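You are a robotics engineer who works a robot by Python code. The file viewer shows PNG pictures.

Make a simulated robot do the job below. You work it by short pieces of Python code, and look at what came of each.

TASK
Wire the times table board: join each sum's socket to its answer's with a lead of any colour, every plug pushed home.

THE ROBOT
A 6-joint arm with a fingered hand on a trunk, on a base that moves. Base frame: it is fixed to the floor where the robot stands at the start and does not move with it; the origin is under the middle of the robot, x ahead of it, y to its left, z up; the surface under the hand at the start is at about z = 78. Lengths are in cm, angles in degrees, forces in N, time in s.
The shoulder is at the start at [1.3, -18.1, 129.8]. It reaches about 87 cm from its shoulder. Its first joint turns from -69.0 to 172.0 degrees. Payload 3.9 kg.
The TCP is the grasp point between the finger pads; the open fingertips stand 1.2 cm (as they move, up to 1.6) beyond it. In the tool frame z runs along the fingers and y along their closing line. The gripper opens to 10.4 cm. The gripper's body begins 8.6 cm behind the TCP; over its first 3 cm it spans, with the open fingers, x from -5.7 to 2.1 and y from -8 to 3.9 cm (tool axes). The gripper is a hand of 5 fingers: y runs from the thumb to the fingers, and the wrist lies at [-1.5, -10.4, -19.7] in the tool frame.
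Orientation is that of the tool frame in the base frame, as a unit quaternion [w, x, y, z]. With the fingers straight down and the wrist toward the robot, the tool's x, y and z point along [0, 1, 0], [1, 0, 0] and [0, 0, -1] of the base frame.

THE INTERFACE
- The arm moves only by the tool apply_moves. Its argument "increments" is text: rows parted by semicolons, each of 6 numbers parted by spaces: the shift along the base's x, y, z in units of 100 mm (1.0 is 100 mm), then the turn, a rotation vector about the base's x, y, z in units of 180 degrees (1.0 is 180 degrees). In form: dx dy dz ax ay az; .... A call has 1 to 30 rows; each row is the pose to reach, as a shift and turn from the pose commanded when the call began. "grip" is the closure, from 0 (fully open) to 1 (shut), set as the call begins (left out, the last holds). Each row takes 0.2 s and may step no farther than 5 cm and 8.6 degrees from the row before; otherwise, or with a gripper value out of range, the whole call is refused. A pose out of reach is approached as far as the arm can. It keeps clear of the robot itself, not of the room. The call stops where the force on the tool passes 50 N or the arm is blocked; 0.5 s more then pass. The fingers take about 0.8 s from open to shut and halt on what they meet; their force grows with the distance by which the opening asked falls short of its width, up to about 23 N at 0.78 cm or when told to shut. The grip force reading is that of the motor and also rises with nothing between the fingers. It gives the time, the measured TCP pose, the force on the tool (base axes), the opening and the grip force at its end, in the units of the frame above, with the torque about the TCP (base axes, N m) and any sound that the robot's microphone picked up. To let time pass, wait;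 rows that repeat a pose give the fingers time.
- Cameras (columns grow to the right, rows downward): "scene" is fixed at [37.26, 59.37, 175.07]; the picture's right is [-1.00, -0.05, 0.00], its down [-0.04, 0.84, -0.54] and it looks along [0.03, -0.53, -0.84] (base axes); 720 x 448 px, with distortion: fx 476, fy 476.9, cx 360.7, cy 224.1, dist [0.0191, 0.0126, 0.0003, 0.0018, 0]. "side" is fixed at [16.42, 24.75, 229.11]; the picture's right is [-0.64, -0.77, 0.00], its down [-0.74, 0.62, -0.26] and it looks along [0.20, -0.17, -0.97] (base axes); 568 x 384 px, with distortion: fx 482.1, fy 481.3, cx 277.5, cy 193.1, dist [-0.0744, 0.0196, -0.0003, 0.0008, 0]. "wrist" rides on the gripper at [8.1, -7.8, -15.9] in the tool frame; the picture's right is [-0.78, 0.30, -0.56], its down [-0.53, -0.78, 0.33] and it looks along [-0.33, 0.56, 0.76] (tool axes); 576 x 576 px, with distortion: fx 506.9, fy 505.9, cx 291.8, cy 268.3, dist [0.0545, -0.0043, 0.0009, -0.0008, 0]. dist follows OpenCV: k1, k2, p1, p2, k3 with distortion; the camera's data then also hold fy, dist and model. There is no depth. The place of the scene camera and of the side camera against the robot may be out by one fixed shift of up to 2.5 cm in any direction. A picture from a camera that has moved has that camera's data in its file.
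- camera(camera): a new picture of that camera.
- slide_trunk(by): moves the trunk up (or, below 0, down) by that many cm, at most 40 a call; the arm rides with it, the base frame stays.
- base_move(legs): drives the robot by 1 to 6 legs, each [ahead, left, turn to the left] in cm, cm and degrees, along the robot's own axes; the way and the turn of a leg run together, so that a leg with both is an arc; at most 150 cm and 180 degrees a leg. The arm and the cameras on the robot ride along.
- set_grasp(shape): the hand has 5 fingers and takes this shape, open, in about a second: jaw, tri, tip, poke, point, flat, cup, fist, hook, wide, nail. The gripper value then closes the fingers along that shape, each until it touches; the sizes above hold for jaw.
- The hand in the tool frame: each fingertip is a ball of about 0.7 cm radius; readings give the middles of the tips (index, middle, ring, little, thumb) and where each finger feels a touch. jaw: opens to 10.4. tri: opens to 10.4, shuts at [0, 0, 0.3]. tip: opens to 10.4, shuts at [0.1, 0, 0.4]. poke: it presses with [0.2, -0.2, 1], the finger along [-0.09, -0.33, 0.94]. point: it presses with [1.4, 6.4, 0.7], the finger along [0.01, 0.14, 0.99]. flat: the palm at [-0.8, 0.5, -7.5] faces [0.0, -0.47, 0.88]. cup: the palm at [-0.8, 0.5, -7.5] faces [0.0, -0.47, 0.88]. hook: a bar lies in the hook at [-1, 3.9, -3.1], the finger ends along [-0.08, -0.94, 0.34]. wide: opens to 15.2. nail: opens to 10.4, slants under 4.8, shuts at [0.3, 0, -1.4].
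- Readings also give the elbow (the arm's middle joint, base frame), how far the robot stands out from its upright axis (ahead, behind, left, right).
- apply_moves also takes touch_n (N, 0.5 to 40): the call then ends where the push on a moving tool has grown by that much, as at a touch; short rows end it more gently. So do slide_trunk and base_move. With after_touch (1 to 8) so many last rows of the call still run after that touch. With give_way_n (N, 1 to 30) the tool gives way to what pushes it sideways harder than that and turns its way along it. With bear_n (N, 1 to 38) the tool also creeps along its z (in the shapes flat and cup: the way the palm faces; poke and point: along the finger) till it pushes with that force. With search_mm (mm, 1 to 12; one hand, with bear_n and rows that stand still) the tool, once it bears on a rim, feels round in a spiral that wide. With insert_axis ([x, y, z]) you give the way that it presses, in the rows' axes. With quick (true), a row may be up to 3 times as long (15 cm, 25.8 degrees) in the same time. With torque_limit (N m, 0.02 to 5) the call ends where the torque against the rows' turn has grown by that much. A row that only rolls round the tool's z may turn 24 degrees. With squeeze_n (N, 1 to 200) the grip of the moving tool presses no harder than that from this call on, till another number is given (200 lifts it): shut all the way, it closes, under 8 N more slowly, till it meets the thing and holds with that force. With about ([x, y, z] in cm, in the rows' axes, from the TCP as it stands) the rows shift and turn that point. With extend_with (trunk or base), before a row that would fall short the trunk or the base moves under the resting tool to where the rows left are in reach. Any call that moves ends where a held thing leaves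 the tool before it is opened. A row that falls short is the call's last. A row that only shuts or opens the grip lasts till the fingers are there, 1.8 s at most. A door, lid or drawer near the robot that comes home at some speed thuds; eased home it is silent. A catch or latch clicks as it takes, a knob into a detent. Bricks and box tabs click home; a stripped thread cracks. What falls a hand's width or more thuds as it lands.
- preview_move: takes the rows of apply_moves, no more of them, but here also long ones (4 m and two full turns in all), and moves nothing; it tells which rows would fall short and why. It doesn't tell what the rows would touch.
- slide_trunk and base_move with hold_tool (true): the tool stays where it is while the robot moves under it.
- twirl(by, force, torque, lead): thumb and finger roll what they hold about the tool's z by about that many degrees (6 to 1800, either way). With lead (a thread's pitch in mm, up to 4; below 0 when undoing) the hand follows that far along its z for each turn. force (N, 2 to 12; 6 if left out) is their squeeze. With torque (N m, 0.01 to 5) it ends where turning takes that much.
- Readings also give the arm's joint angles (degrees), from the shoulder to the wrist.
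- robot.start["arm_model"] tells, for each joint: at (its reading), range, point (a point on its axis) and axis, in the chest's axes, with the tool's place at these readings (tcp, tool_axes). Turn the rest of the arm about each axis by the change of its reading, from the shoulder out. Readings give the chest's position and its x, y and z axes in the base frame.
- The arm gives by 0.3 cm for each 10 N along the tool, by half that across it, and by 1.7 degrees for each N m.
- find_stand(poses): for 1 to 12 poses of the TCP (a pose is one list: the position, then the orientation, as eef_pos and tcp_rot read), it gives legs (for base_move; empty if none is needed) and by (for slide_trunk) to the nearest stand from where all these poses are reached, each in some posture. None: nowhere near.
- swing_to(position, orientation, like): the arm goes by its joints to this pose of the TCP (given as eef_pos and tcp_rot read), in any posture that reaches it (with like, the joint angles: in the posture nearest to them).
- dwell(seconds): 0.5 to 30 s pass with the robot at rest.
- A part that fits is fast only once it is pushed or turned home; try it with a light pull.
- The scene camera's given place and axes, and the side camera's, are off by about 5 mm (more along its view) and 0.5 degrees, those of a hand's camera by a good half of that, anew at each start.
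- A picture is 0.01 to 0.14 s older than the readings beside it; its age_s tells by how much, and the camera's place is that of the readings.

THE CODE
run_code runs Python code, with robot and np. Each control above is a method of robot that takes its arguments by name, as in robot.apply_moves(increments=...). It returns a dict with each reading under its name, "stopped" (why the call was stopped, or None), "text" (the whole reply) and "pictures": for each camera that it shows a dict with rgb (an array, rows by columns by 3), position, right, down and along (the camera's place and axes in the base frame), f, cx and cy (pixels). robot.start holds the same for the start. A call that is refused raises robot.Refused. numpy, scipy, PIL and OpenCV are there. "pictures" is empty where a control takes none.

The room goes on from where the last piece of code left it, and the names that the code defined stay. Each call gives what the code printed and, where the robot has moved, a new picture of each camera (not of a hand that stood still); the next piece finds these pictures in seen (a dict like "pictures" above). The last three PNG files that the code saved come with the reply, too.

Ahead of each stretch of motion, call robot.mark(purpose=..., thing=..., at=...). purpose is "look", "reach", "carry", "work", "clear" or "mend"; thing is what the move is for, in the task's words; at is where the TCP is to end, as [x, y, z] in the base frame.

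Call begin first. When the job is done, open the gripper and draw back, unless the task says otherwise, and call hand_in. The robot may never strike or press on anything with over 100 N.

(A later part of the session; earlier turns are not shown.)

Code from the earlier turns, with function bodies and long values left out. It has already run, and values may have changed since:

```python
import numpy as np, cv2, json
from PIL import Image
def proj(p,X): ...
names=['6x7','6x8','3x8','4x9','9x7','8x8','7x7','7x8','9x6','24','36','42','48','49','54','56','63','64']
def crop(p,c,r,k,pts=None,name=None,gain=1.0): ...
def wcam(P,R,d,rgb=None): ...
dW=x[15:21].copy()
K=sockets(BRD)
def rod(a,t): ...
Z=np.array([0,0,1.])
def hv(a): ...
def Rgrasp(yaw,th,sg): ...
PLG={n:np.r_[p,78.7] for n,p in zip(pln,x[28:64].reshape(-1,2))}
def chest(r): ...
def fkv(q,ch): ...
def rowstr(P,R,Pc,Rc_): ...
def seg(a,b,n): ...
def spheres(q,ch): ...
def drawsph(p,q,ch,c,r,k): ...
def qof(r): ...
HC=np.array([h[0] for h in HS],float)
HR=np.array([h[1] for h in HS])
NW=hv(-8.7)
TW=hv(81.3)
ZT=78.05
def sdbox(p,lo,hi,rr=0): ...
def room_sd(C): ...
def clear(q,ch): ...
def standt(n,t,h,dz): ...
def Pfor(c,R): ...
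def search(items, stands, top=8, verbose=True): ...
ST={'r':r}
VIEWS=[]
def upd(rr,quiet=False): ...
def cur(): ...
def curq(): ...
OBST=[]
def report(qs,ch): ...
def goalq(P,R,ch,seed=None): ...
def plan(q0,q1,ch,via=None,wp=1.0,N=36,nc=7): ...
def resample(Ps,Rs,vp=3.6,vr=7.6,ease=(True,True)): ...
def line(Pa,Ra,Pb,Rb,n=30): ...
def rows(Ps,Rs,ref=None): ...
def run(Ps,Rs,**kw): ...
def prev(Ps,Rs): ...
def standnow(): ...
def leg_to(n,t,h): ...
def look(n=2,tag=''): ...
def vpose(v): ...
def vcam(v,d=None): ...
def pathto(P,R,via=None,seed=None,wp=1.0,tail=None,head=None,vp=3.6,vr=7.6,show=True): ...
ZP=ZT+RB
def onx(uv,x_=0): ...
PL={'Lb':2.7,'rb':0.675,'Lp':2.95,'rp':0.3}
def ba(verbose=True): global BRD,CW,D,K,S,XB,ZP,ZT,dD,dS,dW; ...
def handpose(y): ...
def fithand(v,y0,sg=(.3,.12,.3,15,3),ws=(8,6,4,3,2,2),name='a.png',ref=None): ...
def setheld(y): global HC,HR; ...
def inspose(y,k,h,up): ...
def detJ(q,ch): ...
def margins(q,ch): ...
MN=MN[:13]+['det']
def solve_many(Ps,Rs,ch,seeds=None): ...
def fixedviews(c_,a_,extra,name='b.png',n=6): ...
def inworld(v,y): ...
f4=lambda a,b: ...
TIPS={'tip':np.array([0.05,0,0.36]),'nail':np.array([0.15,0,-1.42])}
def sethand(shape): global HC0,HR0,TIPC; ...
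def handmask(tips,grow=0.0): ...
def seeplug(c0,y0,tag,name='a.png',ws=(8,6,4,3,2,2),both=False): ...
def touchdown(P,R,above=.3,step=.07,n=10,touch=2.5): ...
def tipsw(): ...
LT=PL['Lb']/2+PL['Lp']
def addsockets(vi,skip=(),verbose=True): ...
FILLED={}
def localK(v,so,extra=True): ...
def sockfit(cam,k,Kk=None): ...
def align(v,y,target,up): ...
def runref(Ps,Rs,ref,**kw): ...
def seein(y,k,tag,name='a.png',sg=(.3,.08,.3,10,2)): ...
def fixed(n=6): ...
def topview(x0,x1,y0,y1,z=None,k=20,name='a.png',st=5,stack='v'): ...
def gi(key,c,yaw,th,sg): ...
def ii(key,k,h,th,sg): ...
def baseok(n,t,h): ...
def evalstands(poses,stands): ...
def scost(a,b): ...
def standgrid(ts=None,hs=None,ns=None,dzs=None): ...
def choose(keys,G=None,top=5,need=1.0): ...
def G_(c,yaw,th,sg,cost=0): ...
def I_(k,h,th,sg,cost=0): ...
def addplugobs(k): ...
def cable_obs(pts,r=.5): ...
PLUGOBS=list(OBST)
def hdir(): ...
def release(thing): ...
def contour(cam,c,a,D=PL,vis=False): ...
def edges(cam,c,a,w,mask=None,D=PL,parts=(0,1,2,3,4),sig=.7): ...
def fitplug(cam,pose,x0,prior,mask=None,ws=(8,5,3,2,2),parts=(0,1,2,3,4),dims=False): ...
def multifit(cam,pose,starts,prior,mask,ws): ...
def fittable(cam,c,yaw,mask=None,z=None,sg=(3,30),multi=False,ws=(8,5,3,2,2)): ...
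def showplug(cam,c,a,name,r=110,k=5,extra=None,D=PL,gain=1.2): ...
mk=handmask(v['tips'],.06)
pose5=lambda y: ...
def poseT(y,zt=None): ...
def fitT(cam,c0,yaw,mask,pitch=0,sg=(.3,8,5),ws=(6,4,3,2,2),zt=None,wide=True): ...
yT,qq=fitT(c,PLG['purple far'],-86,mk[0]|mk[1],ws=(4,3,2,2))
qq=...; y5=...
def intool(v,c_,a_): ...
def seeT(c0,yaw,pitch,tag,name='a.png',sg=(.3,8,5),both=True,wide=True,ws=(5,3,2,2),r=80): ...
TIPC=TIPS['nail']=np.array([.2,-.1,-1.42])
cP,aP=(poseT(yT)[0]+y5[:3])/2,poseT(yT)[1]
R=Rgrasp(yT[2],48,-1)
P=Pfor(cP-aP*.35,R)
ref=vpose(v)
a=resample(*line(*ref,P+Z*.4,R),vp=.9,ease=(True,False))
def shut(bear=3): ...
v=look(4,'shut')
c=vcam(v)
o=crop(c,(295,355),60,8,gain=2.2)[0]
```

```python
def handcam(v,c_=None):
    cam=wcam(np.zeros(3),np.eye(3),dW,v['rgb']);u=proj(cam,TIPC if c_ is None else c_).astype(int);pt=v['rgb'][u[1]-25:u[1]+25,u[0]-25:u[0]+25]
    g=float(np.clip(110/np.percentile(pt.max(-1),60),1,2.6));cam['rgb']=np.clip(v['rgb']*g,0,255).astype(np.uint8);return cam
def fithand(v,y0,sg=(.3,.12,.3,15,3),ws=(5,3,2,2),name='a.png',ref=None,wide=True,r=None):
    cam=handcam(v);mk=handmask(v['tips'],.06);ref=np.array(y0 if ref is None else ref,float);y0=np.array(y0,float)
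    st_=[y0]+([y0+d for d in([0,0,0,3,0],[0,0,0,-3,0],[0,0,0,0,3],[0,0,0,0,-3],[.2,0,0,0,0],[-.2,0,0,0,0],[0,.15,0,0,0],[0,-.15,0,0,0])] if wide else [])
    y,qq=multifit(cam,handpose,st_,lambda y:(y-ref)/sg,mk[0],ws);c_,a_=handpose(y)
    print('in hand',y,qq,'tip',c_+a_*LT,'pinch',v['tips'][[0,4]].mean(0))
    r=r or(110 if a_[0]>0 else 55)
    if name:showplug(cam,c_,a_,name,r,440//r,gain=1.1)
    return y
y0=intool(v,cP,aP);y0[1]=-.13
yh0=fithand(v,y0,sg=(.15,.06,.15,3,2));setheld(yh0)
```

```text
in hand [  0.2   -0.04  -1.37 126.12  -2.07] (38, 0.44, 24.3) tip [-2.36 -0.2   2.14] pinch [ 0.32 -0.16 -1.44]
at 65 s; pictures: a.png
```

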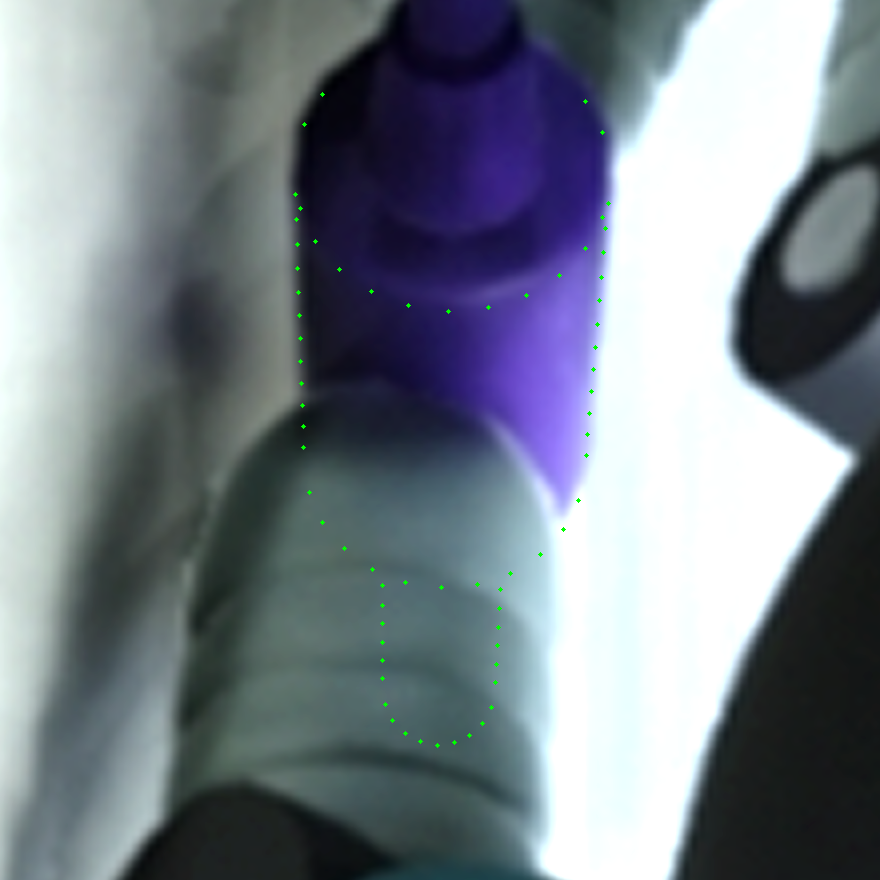

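```python
import inspect
def contour(cam,c,a,D=PL,vis=False):
    o=np.array(cam['position']);vv=c-o;vp=vv-(vv@a)*a;d=np.linalg.norm(vp);e=vp/d;n=np.cross(a,e);hb=D['Lb']/2;X=[];Nn=[];I=[];V=[]
    for sgn in(1,-1):
        for rad,ts,idn in((D['rb'],np.linspace(-hb+.15,hb-.15,12),0),(D['rp'],np.linspace(hb+.3,hb+D['Lp']-D['rp']-.1,11),1)):
            m=sgn*n*np.sqrt(1-(rad/d)**2)-e*rad/d;X.append(c+np.outer(ts,a)+rad*m);Nn.append(np.tile(m,(len(ts),1)));I+=[idn]*len(ts);V+=[True]*len(ts)
    ph=np.radians(np.linspace(-72,72,11))
    for end in(1,-1):
        ce=c+a*hb*end;w=(o-ce)/np.linalg.norm(o-ce);fc=w@a*end
        for side in(1,-1):
            m=side*np.outer(np.cos(ph),e)+np.outer(np.sin(ph),n);inner=side<0 and fc>.25
            X.append(ce+(D['rb']-(.06 if inner else .02))*m);I+=[2 if end>0 else 3]*11
            Nn.append(m)
            if side>0:V+=list((fc>.04)&(np.abs(np.sin(ph))*D['rb']>(.38 if end>0 else .42)))
            else:V+=[bool(fc<.04 or fc>.25)]*11
    ct=c+a*(hb+D['Lp']-D['rp']);w=(ct-o)/np.linalg.norm(ct-o);ap=a-(a@w)*w;ap/=np.linalg.norm(ap);nn=np.cross(w,ap);ph=np.radians(np.linspace(-70,70,9))
    m=np.outer(np.cos(ph),ap)+np.outer(np.sin(ph),nn);X.append(ct+D['rp']*m);Nn.append(m);I+=[4]*9;V+=[True]*9
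    X=np.concatenate(X);Nn=np.concatenate(Nn);I=np.array(I)
    if not vis:return X,Nn,I
    V=np.array(V);pin=np.isin(I,(1,4));tt=np.linspace(0,6,60);dirs=(o-X[pin])/np.linalg.norm(o-X[pin],axis=1)[:,None];Q=X[pin][:,None]+dirs[:,None]*tt[None,:,None]-c;al=Q@a
    hid=((np.abs(al)<hb+.05)&(np.linalg.norm(Q-al[...,None]*a,axis=-1)<D['rb']+.05)).any(1);V[np.where(pin)[0][hid]]=False
    return X,Nn,I,V
yh0=fithand(VIEWS[-1],y0,sg=(.15,.06,.15,3,2),name=None);setheld(yh0)
def chto(st):
    """chest pose after going to stand st from the present one, and the rigid motion (R,t)"""
    n0,t0,h0,z0=standnow();c0=NW*n0+TW*t0;c1=NW*st[0]+TW*st[1];Rz=rod(Z,np.radians(st[2]-h0));t=c1-Rz@c0+Z*(st[3]-z0);ch=chest(ST['r'])
    return (Rz@ch[0]+t,Rz@ch[1]),Rz,t
def legto(st):
    n0,t0,h0,z0=standnow();d=rod(Z,-np.radians(h0))@(NW*(st[0]-n0)+TW*(st[1]-t0));th=np.radians(st[2]-h0)
    Vm=np.eye(2) if abs(th)<1e-3 else np.array([[np.sin(th),-(1-np.cos(th))],[1-np.cos(th),np.sin(th)]])/th
    return [round(float(u),2) for u in np.r_[np.linalg.solve(Vm,d[:2]),st[2]-h0]]
def arcstands(st,n=16):
    n0,t0,h0,z0=standnow();lg=legto(st);out=[]
    for u in np.linspace(0,1,n):
        th=np.radians(lg[2])*u;Vm=np.eye(2) if abs(th)<1e-3 else np.array([[np.sin(th),-(1-np.cos(th))],[1-np.cos(th),np.sin(th)]])/th
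        d=rod(Z,np.radians(h0))@np.r_[Vm@lg[:2]*u,0];out.append((n0+d@NW,t0+d@TW,h0+lg[2]*u,z0))
    return out
def ridecheck(q,st):
    ss=arcstands(st);m=np.array([margins(q[None],chto(s_)[0])[0] for s_ in ss]);pp_=np.array([fkv(q[None],chto(s_)[0])[0][0] for s_ in ss])
    print('ride:',', '.join('%s %.1f'%(n,v_) for n,v_ in zip(MN[:10],m.min(0))),'| base ok',all(baseok(*s_[:3]) for s_ in ss[1:]),'max n %.1f'%max(s_[0] for s_ in ss),pp_[::5].round(1).tolist())
OBST[:]=PLUGOBS
st2=(-6,15,40,standnow()[3]);ch2,Rz,tt=chto(st2)
P2,R2=inspose(yh0,14,15,4.0);P1,R1=Rz.T@(P2-tt),Rz.T@R2;print(P1,legto(st2))
pa=pathto(P1,R1,head=Z*1.5-NW*.4,via=[[57,-47,86],[49,-40,90]],vp=2.6,vr=7);prev(*pa);ridecheck(ST['qs'][-1],st2)
P3,_=inspose(yh0,14,15,-3.3);setheld(None);q3=goalq(P3,R2,ch2);print(q3);report(q3[None],ch2);setheld(yh0)
c_,a_=handpose(yh0);print(np.c_[pa[0],pa[1]@a_].round(1)[::2])
```

```text
in hand [  0.16  -0.05  -1.32 126.63  -1.52] (35, 0.29, 22.5) tip [-2.43 -0.17  2.17] pinch [ 0.32 -0.16 -1.44]
[ 44.16 -36.35  90.32] [4.39, 15.91, 19.7]
q0 [ 14.  36.  40. -31. -26.  24.] q1 [-30.  37. 121. -20. -91. 147.]
arm-table 5.2, arm-wall 12.2, arm-cab 8.0, arm-board 8.0, hand-table 1.7, hand-wall 1.2, hand-cab 9.6, hand-board 6.2, self 8.7, plugs 6.8, joint 23.5, -j6 25.6, elbow 40.4, det 9.7
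[[63.0, -52.8, 79.7], [61.5, -51.2, 81.8], [59.5, -49.1, 83.9], [57.2, -47.0, 85.8], [54.8, -44.9, 87.5], [52.4, -42.7, 88.8], [49.8, -40.4, 89.7], [47.0, -38.3, 90.0]]
21 rows; preview: every row is in reach
ride: arm-table 16.8, arm-wall 33.7, arm-cab 20.0, arm-board 14.0, hand-table 9.1, hand-wall 24.7, hand-cab 14.5, hand-board 4.0, self 9.2, plugs 6.6 | base ok True max n 0.5 [[44.2, -36.3, 90.3], [47.2, -25.7, 90.3], [49.1, -14.7, 90.3], [49.6, -3.6, 90.3]]
[-26.44  26.25 106.34 -28.79 -78.29 146.11]
arm-table 9.5, arm-wall 35.7, arm-cab 25.1, arm-board 8.7, hand-table 5.5, hand-wall 25.4, hand-cab 21.8, hand-board 0.4, self 6.3, plugs 12.1, joint 25.9, -j6 78.3, elbow 106.3, det 20.8
[[ 63.2 -52.9  79.1   0.1  -1.   -0.1]
 [ 62.1 -51.8  81.1  -0.   -1.   -0.2]
 [ 60.4 -50.   83.1  -0.1  -1.   -0.3]
 [ 58.4 -48.1  84.9  -0.2  -0.9  -0.4]
 [ 56.3 -46.2  86.5  -0.3  -0.8  -0.6]
 [ 54.1 -44.3  87.9  -0.3  -0.7  -0.7]
 [ 52.  -42.3  89.   -0.3  -0.5  -0.8]
 [ 49.7 -40.4  89.7  -0.2  -0.4  -0.9]
 [ 47.3 -38.5  90.   -0.1  -0.2  -1. ]
 [ 45.1 -37.   90.2  -0.   -0.1  -1. ]
 [ 44.2 -36.3  90.3   0.    0.   -1. ]]
at 65 s; pictures: scene, wrist, side
```

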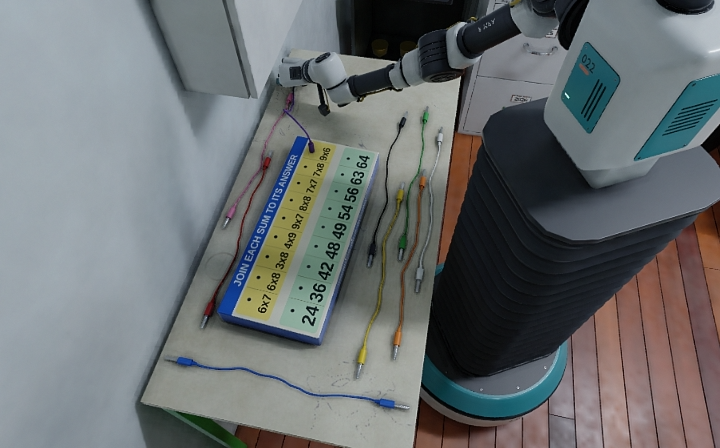

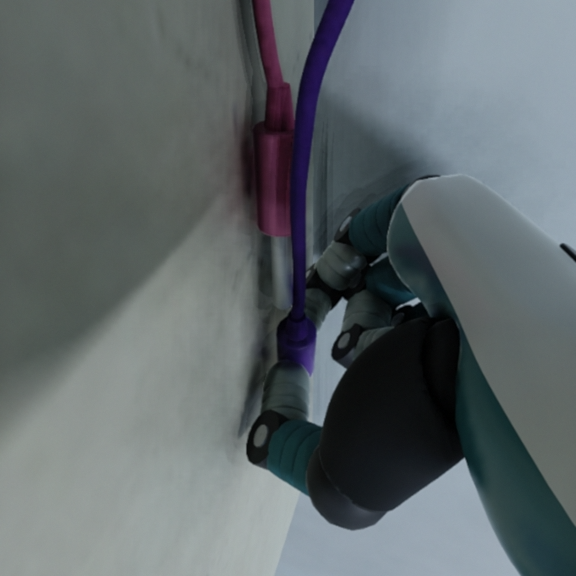

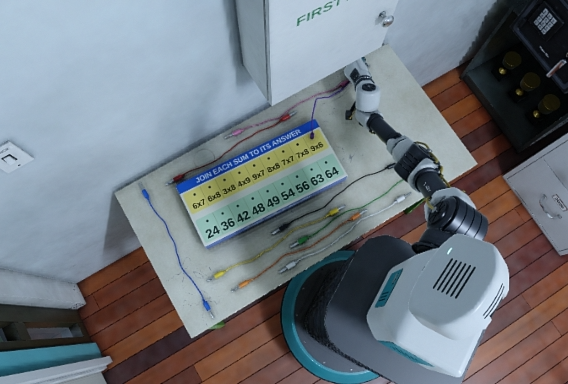

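```python
robot.mark(purpose='carry',thing='second plug of the purple lead',at=inspose(yh0,14,15,0)[0].round(1).tolist())
rr=run(*pa);v=look(3,'mid');yh=fithand(v,yh0,sg=(.15,.06,.15,8,2))
```

```text
t 70.5 stop None P [44.15, -36.25, 90.09] F [-0.8, 0.0, 0.1] T [-0.01, 0.04, -0.02] w 0.94 3.3 q [-30.  36. 121. -20. -91. 146.]
    touch : [[0.15, 0.57, -1.19], None, None, None, [0.31, -0.8, -1.47]]
    joints allow a turn about the tool's z of : [30.0, -70.0]
in hand [  0.22  -0.02  -1.37 128.11  -3.56] (37, 0.37, 28.3) tip [-2.46 -0.3   2.05] pinch [ 0.26 -0.17 -1.45]
at 70 s; pictures: scene, wrist, side, a.png
```

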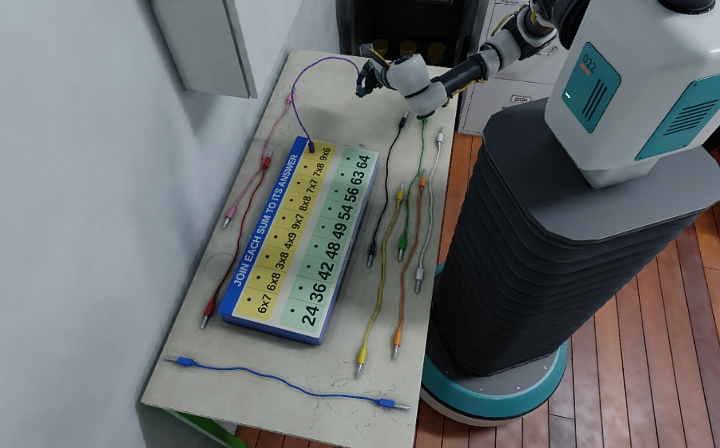

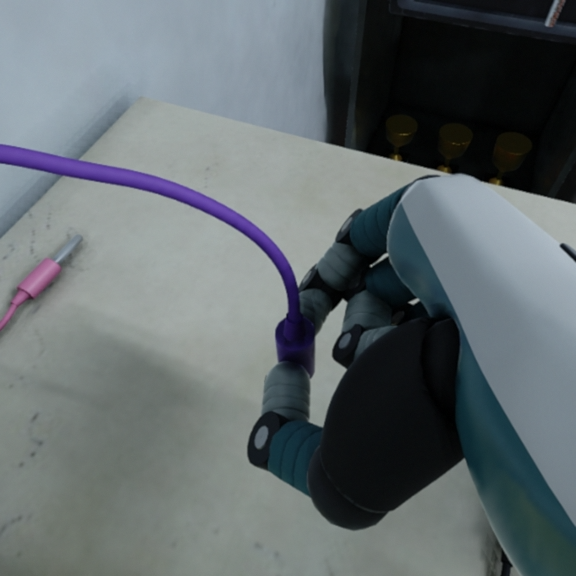

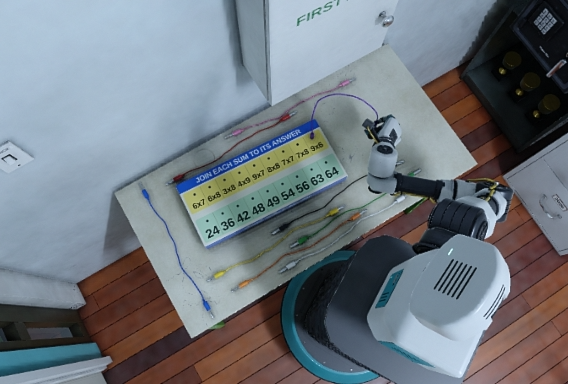

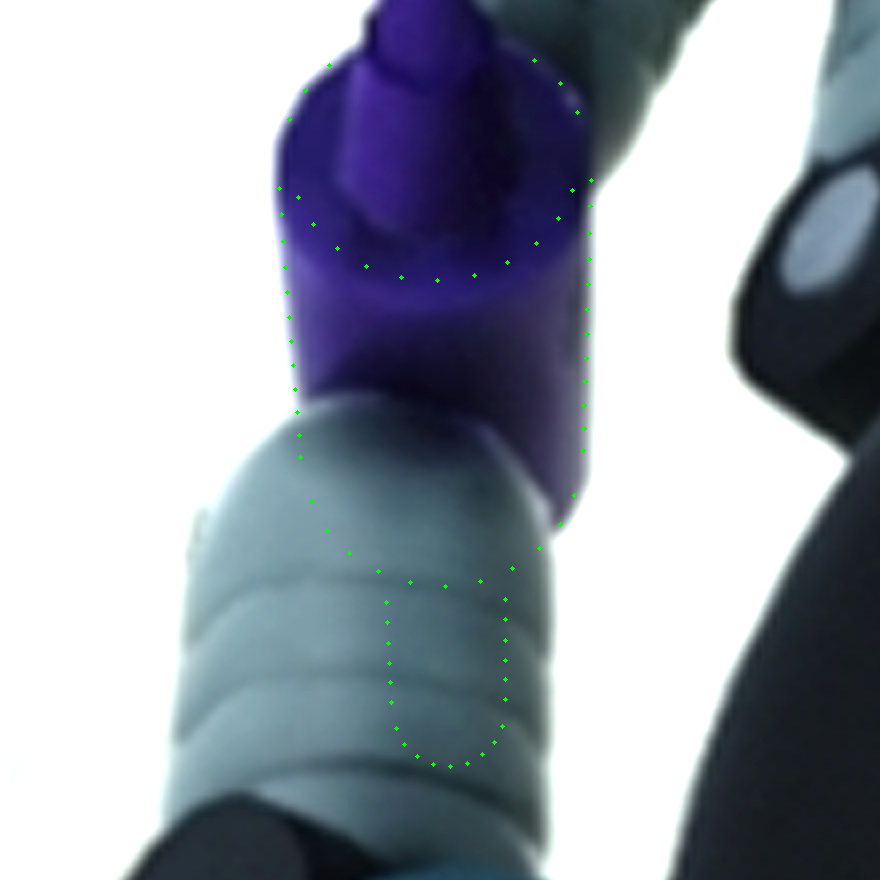

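```python
rr=upd(robot.base_move(legs=[legto(st2)]));print(standnow())
v=look(3,'hover A5');yh=fithand(v,yh,sg=(.15,.06,.15,8,2),ref=yh0,name='b.png');so=addsockets(len(VIEWS)-1)
KL,e,res=localK(v,so);print(e,res.tolist());cw,aw=inworld(v,yh);print('tip-socket',cw+aw*LT-KL[14],aw);fixedviews(cw,aw,K,'a.png')
```

```text
t 72.5 stop None P [49.68, -3.76, 90.18] F [0.6, 0.7, -0.6] T [-0.02, 0.01, -0.02] w 0.94 2.8 q [-30.  36. 121. -21. -91. 146.]
    touch : [[0.16, 0.6, -1.26], None, None, None, [0.25, -0.79, -1.56]]
[-5.92 15.25 39.8  -0.01]
in hand [  0.14  -0.07  -1.27 127.72  -0.92] (37, 0.25, 29.2) tip [-2.52 -0.13  2.17] pinch [ 0.26 -0.17 -1.45]
socket px off {4: [1.4, 3.2], 5: [1.3, 2.7], 6: [1.2, 2.3], 7: [1.2, 2.1], 13: [1.9, 3.8]}
[-0.1   0.05 -0.02  0.04  0.13  0.04] [[-0.1, -0.1], [-0.0, -0.0], [0.0, 0.1], [0.0, 0.1], [-0.0, -0.1]]
tip-socket [ 0.01 -0.23  3.8 ] [-0.01 -0.01 -1.  ]
at 73 s; pictures: scene, wrist, side, b.png, a.png
```

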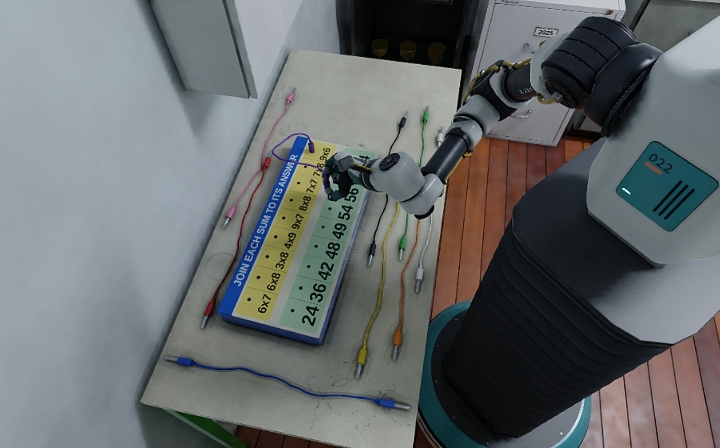

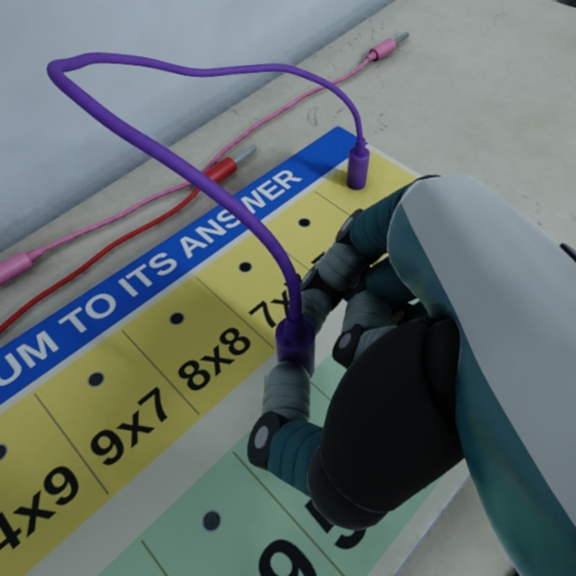

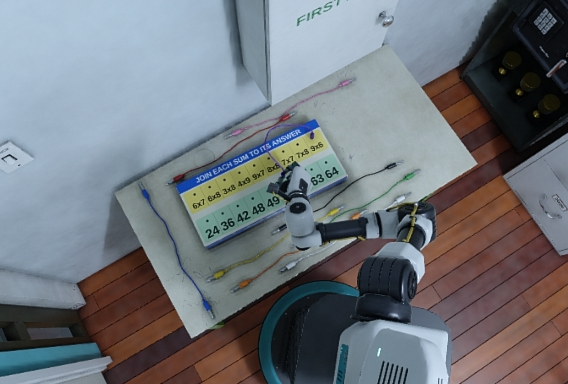

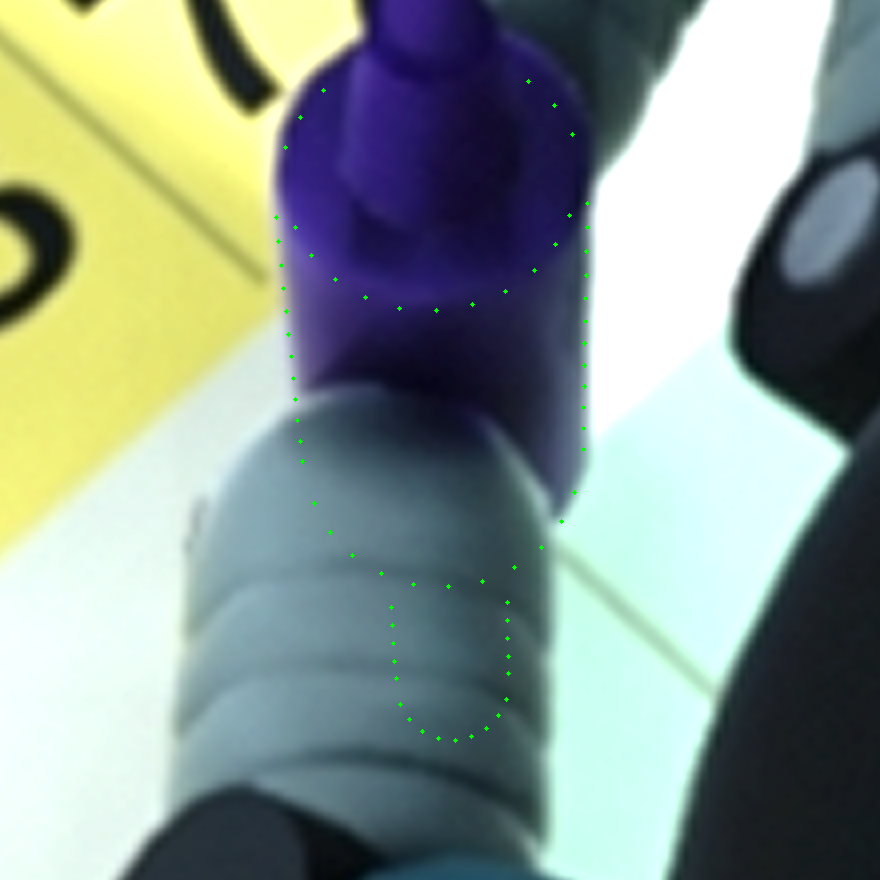

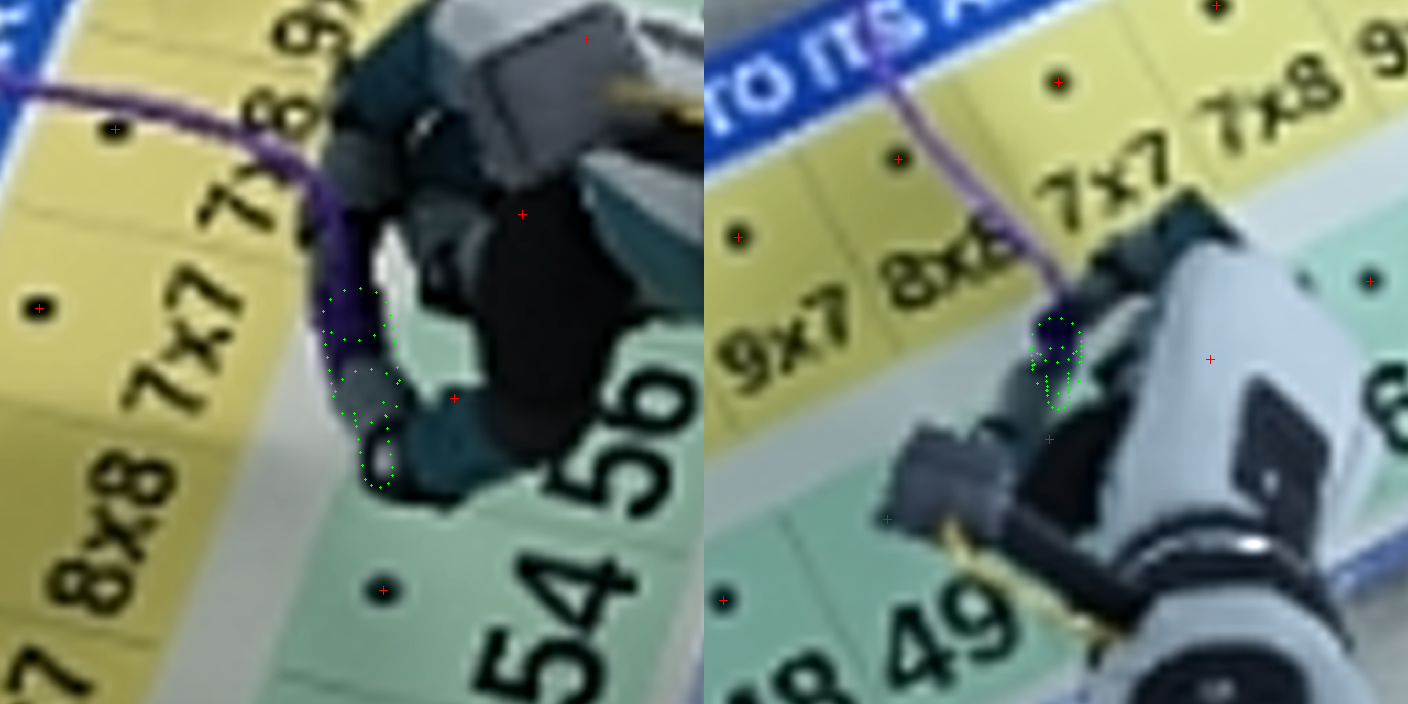

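```python
yh=np.array([.18,-.06,-1.32,127.9,-2.0])
def enter(v,y,k,KL,deep=1.0,touch=3,sq=5):
    P,R,ref=align(v,y,KL[k],0);a=resample(*line(*ref,P+Z*.35,R),vp=.8,vr=3,ease=(True,False));n=int(round((deep+.35)/.135))
    Ps=np.r_[a[0],[P+Z*(.35-(deep+.35)*i/n) for i in range(1,n+1)]];Rs=np.r_[a[1],[R]*n]
    robot.mark(purpose='work',thing='plug into the %s socket'%names[k],at=(P-Z*3).round(1).tolist())
    rr=runref(Ps,Rs,ref,touch_n=touch,squeeze_n=sq);ST['Ptouch']=P;print('below touch pose',P-cur()[0]);return rr
rr=enter(v,yh,14,KL)
def seein(y,k,tag,name='a.png',sg=(.3,.08,.3,6,1.5)):
    v=look(3,tag);so=addsockets(len(VIEWS)-1,skip=(k,),verbose=False);KL=localK(v,so)[0] if so else K
    y3=fithand(v,y,sg=sg,name=name,wide=False);cw,aw=inworld(v,y3);print('tip-socket',cw+aw*LT-KL[k],'axis',aw,'gap under body %.2f'%((cw+aw*PL['Lb']/2)[2]-KL[k][2]),'n',len(so))
    ST['KL']=KL;return y3
y3=seein(yh,14,'entered')
```

```text
t 76.5 stop None P [49.62, -3.7, 85.28] F [0.0, 0.8, 0.4] T [0.03, 0.0, 0.0] w 0.94 3.6 q [-28.  27. 111. -29. -81. 146.]
    touch : [[0.17, 0.66, -1.27], None, None, None, [0.28, -0.77, -1.47]]
    joints allow a turn about the tool's z of : [30.0, -130.0]
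below touch pose [-0.12  0.13  1.01]
in hand [  0.12  -0.05  -1.25 127.99  -1.55] (38, 0.41, 26.5) tip [-2.55 -0.17  2.18] pinch [ 0.26 -0.17 -1.45]
tip-socket [ 0.02 -0.01 -1.04] axis [ 0.   -0.01 -1.  ] gap under body 1.96 n 4
at 77 s; pictures: scene, wrist, side, a.png
```

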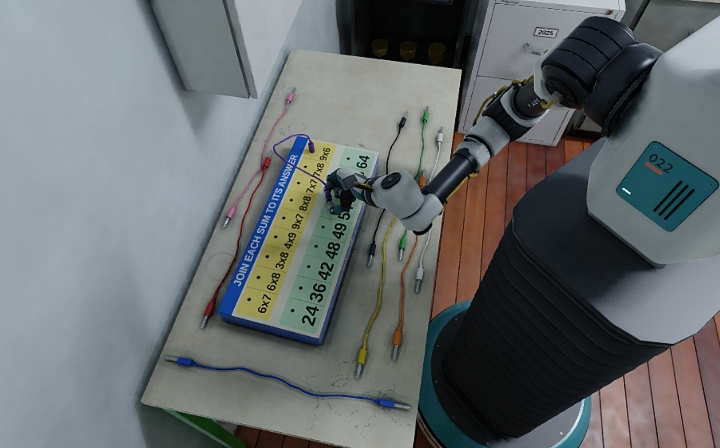

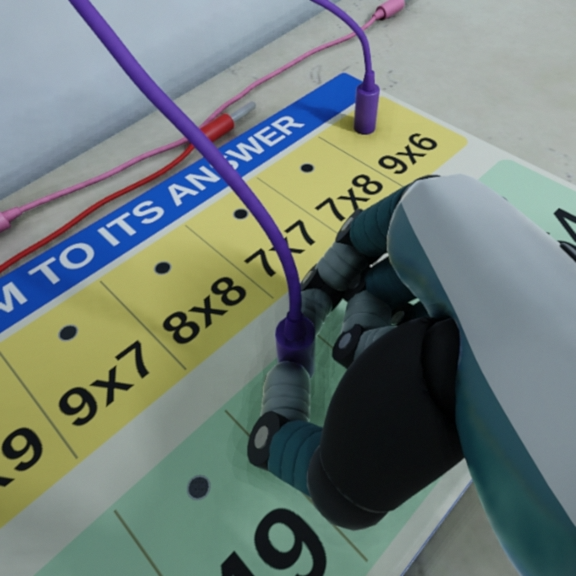

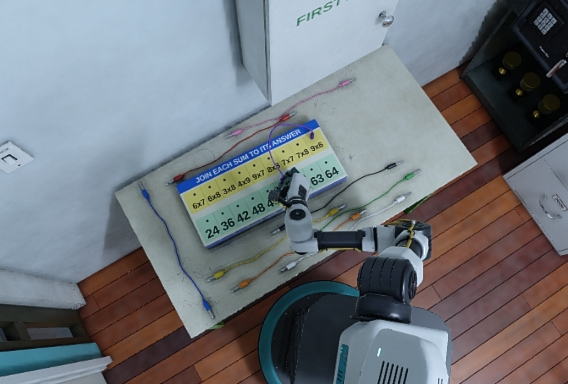

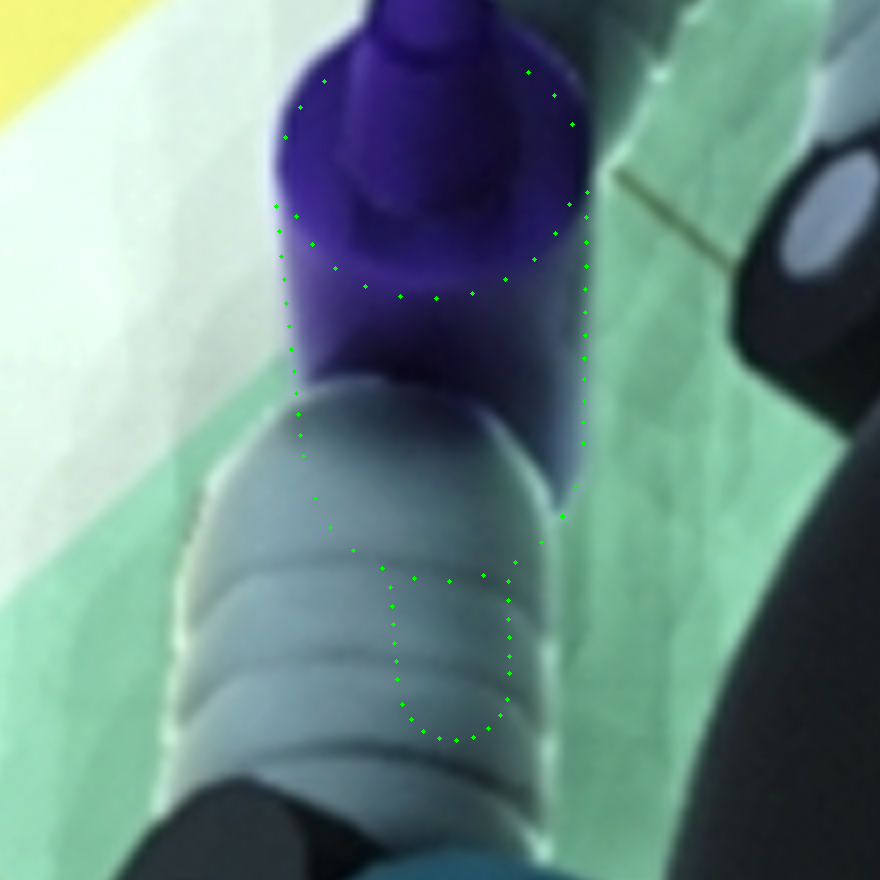

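```python
def pushhome(gap,lat=np.zeros(3)):
    Pa,Ra=cur();tot=gap+.6;n=int(np.ceil(tot/.2));heard=[]
    rr=upd(robot.apply_moves(increments=rows([Pa]+[Pa+(lat-Z*tot)*i/n for i in range(1,n+1)],[Ra]*(n+1)),squeeze_n=20,touch_n=22));heard+=[rr.get('heard')]
    for i in range(4):
        snap=any(h and 'snap' in str(h) for h in heard);Fz=rr['contact_force'][2]
        if rr['stopped'] or (snap and Fz>14.5) or Fz>20:break
        Pb=cur()[0];rr=upd(robot.apply_moves(increments=rows([Pb-Z*.15,Pb-Z*.3],[Ra]*2)));heard+=[rr.get('heard')]
    print('pushed',(Pa-cur()[0])[2].round(2),'heard',heard);return any(h and 'snap' in str(h) for h in heard)
def pull():
    Pa,Ra=cur();up=(ST['r']['contact_force'][2]+3.5)/19
    return upd(robot.apply_moves(increments=rows([Pa+Z*up*.5,Pa+Z*up,Pa+Z*up],[Ra]*3)))
ok=pushhome(1.96);y3=seein(y3,14,'home')
if ok:rr=pull();y3=seein(y3,14,'pulled')
```

```text
t 79.9 stop None P [49.57, -3.62, 83.22] F [-0.4, -2.0, 10.6] T [0.07, 0.05, -0.01] w 0.85 19.4 q [-27.  25. 106. -31. -77. 146.]
    touch : [[0.16, 0.53, -1.04], None, None, None, [-0.02, -0.75, -0.99]]
    joints allow a turn about the tool's z of : [30.0, -170.0]
t 80.5 stop None P [49.58, -3.64, 82.92] F [-1.4, -2.1, 9.2] T [-0.02, 0.04, -0.02] w 0.85 19.7 q [-26.  25. 106. -32. -77. 146.]
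    touch : [[0.2, 0.58, -1.01], None, None, None, [0.12, -0.79, -1.06]]
    joints allow a turn about the tool's z of : [30.0, -170.0]
t 81.3 stop None P [49.62, -3.69, 82.66] F [-0.4, -5.2, 12.6] T [-0.1, 0.23, 0.07] w 0.86 20.1 q [-26.  25. 105. -32. -77. 146.]
    touch : [[0.16, 0.65, -1.03], None, None, [-4.84, 0.99, -3.99], [0.17, -0.76, -1.05]]
    joints allow a turn about the tool's z of : [30.0, -180.0]
    heard : snap
t 82.0 stop None P [49.52, -3.65, 82.58] F [1.1, -2.3, 19.0] T [-0.24, 0.57, 0.04] w 0.84 19.9 q [-26.  24. 105. -32. -77. 146.]
    touch : [[0.19, 0.6, -1.05], None, [-3.39, 1.72, -3.01], [-4.8, 0.97, -4.07], [0.17, -0.76, -1.08]]
    joints allow a turn about the tool's z of : [30.0, -180.0]
pushed 2.7 heard [None, None, 'snap', None]
in hand [  0.06  -0.13  -1.17 128.25  -1.27] (35, 0.54, 20.7) tip [-2.63 -0.22  2.25] pinch [ 0.41 -0.14 -1.45]
tip-socket [-0.04 -0.06 -3.86] axis [-0.01 -0.03 -1.  ] gap under body -0.86 n 6
t 83.6 stop None P [49.65, -3.68, 82.89] F [2.0, -2.0, -4.9] T [0.02, -0.07, -0.02] w 0.61 20.1 q [-26.  25. 106. -32. -78. 146.]
    touch : [[0.1, 0.54, -0.93], None, None, None, [0.05, -0.83, -1.19]]
    joints allow a turn about the tool's z of : [30.0, -160.0]
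in hand [  0.11  -0.11  -1.34 129.66  -1.29] (37, 0.55, 21.7) tip [-2.66 -0.21  2.01] pinch [ 0.27 -0.24 -1.49]
tip-socket [-0.11 -0.04 -3.4 ] axis [-0.03 -0.02 -1.  ] gap under body -0.40 n 6
at 84 s; pictures: scene, wrist, side, a.png
```

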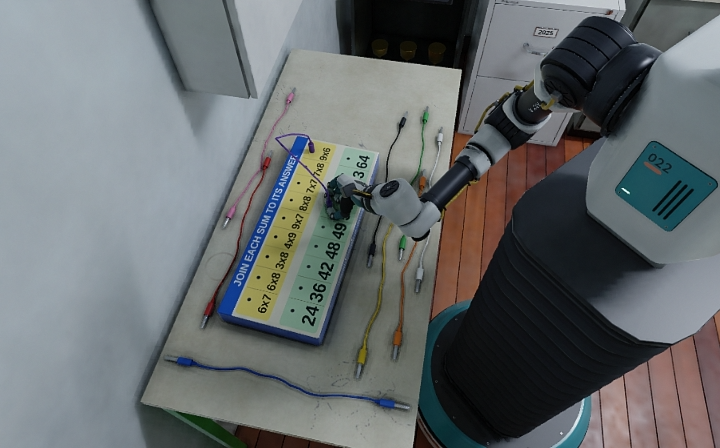

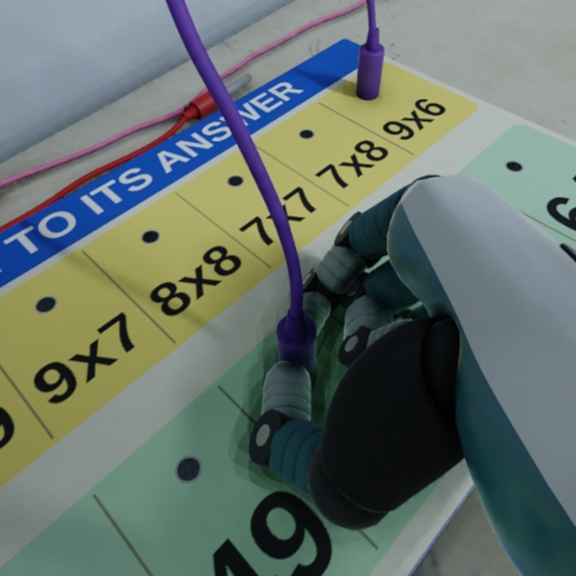

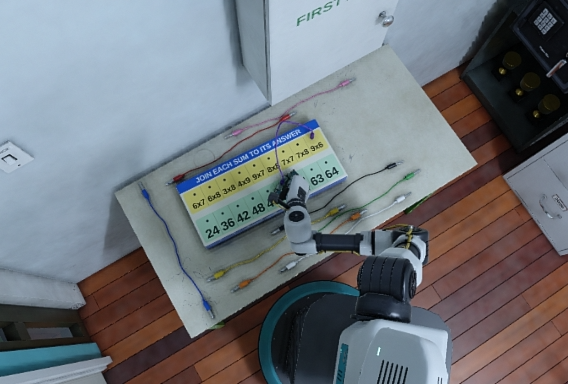

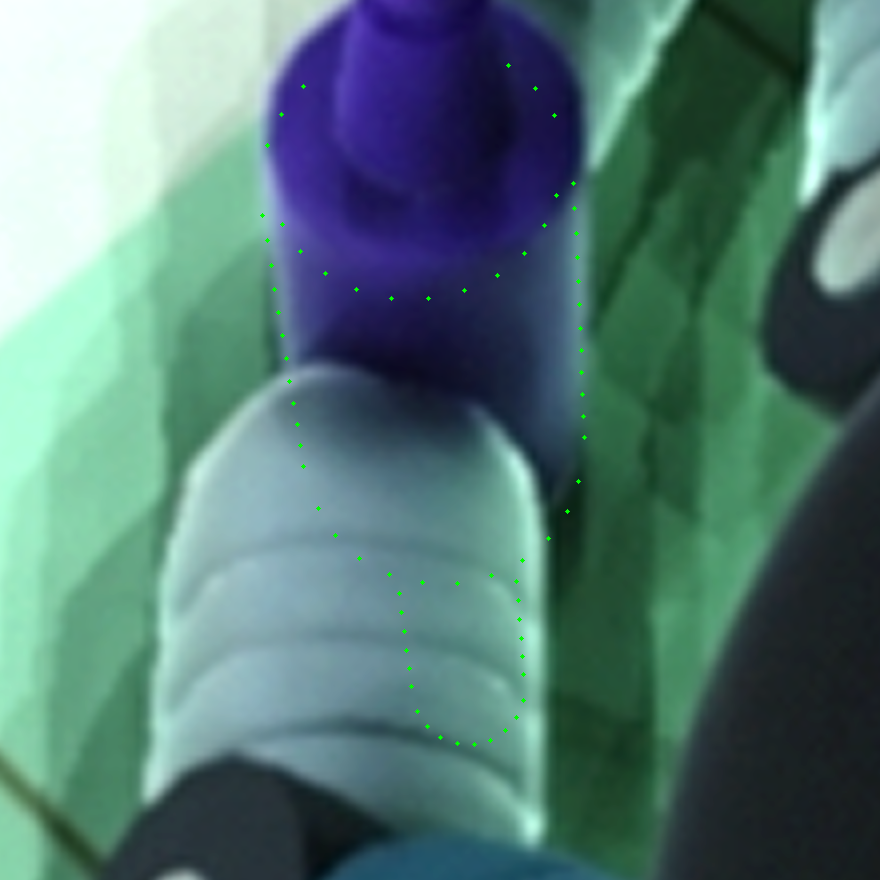

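```python
FILLED[14]='purple';setheld(None)
rr=release('purple plug in 54');Pa,Ra=cur();hd=hdir()
a=line(Pa,Ra,Pa-hd*2.4+Z*1.6,Ra);b=line(a[0][-1],Ra,Pa-hd*4.5+Z*6,Ra)
rr=run(*resample(np.r_[a[0],b[0][1:]],np.r_[a[1],b[1][1:]],vp=2))
v=look(3,'after A5');so=addsockets(len(VIEWS)-1);KL,e,res=localK(v,so)
def seated(v,KL,ks,name='a.png'):
    cam=vcam(v);mk=handmask(v['tips'],.1);ims=[]
    for k in ks:
        pose=lambda y:(KL[k]+np.array([y[1],y[2],PL['Lb']/2+y[0]]),-Z)
        y,qq=multifit(cam,pose,[[0,0,0],[.25,0,0]],lambda y:np.r_[y[0]/.5,y[1:]/.03],mk[0]|mk[1],(4,3,2,2)) if False else max((fitplug(cam,pose,x0,lambda y:np.r_[y[0]/.5,y[1:]/.03],mk[0]|mk[1],(4,3,2,2),parts=(0,2,3)) for x0 in([0,0,0],[.25,0,0])),key=lambda a:a[1][2])
        print(names[k],'gap',y,qq);c_,a_=pose([0,y[1],y[2]])
        o,(x0,y0,kk)=crop(cam,proj(cam,c_),50,6,gain=1.5);X,_,I,V=contour(cam,c_,a_,PL,True)
        for u in proj(cam,X[V&np.isin(I,(2,3))]):cv2.circle(o,(int(round((u[0]-x0+.5)*kk-.5)),int(round((u[1]-y0+.5)*kk-.5))),2,(0,255,0),-1)
        ims.append(o)
    Image.fromarray(np.hstack(ims)).save(name)
seated(v,KL,[14,8]);fixed();topview(40,80,-50,30,k=15,name='b.png')
```

```text
t 85.4 stop None P [49.56, -3.74, 82.93] F [-0.2, -0.2, -0.3] T [0.01, 0.0, -0.01] w 2.46 0.2 q [-26.  25. 106. -32. -78. 146.]
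    mean force : [-0.12, -0.38, -1.07]
    joints allow a turn about the tool's z of : [30.0, -160.0]
t 87.1 stop None P [45.18, -4.61, 89.1] F [-1.0, 0.2, 0.1] T [-0.01, -0.01, 0.02] w 2.41 0.0 q [-37.  30. 123. -29. -88. 148.]
    joints allow a turn about the tool's z of : [20.0, -80.0]
socket px off {4: [0.8, 2.8], 5: [0.7, 2.6], 6: [0.5, 2.3], 7: [0.5, 2.2], 13: [1.0, 3.2], 15: [0.4, 2.9]}
54 gap [-0.01  0.02  0.03] (47, 0.25, 37.7)
9x6 gap [0.03 0.02 0.01] (52, 0.25, 42.2)
at 87 s; pictures: scene, wrist, side, a.png, b.png
```

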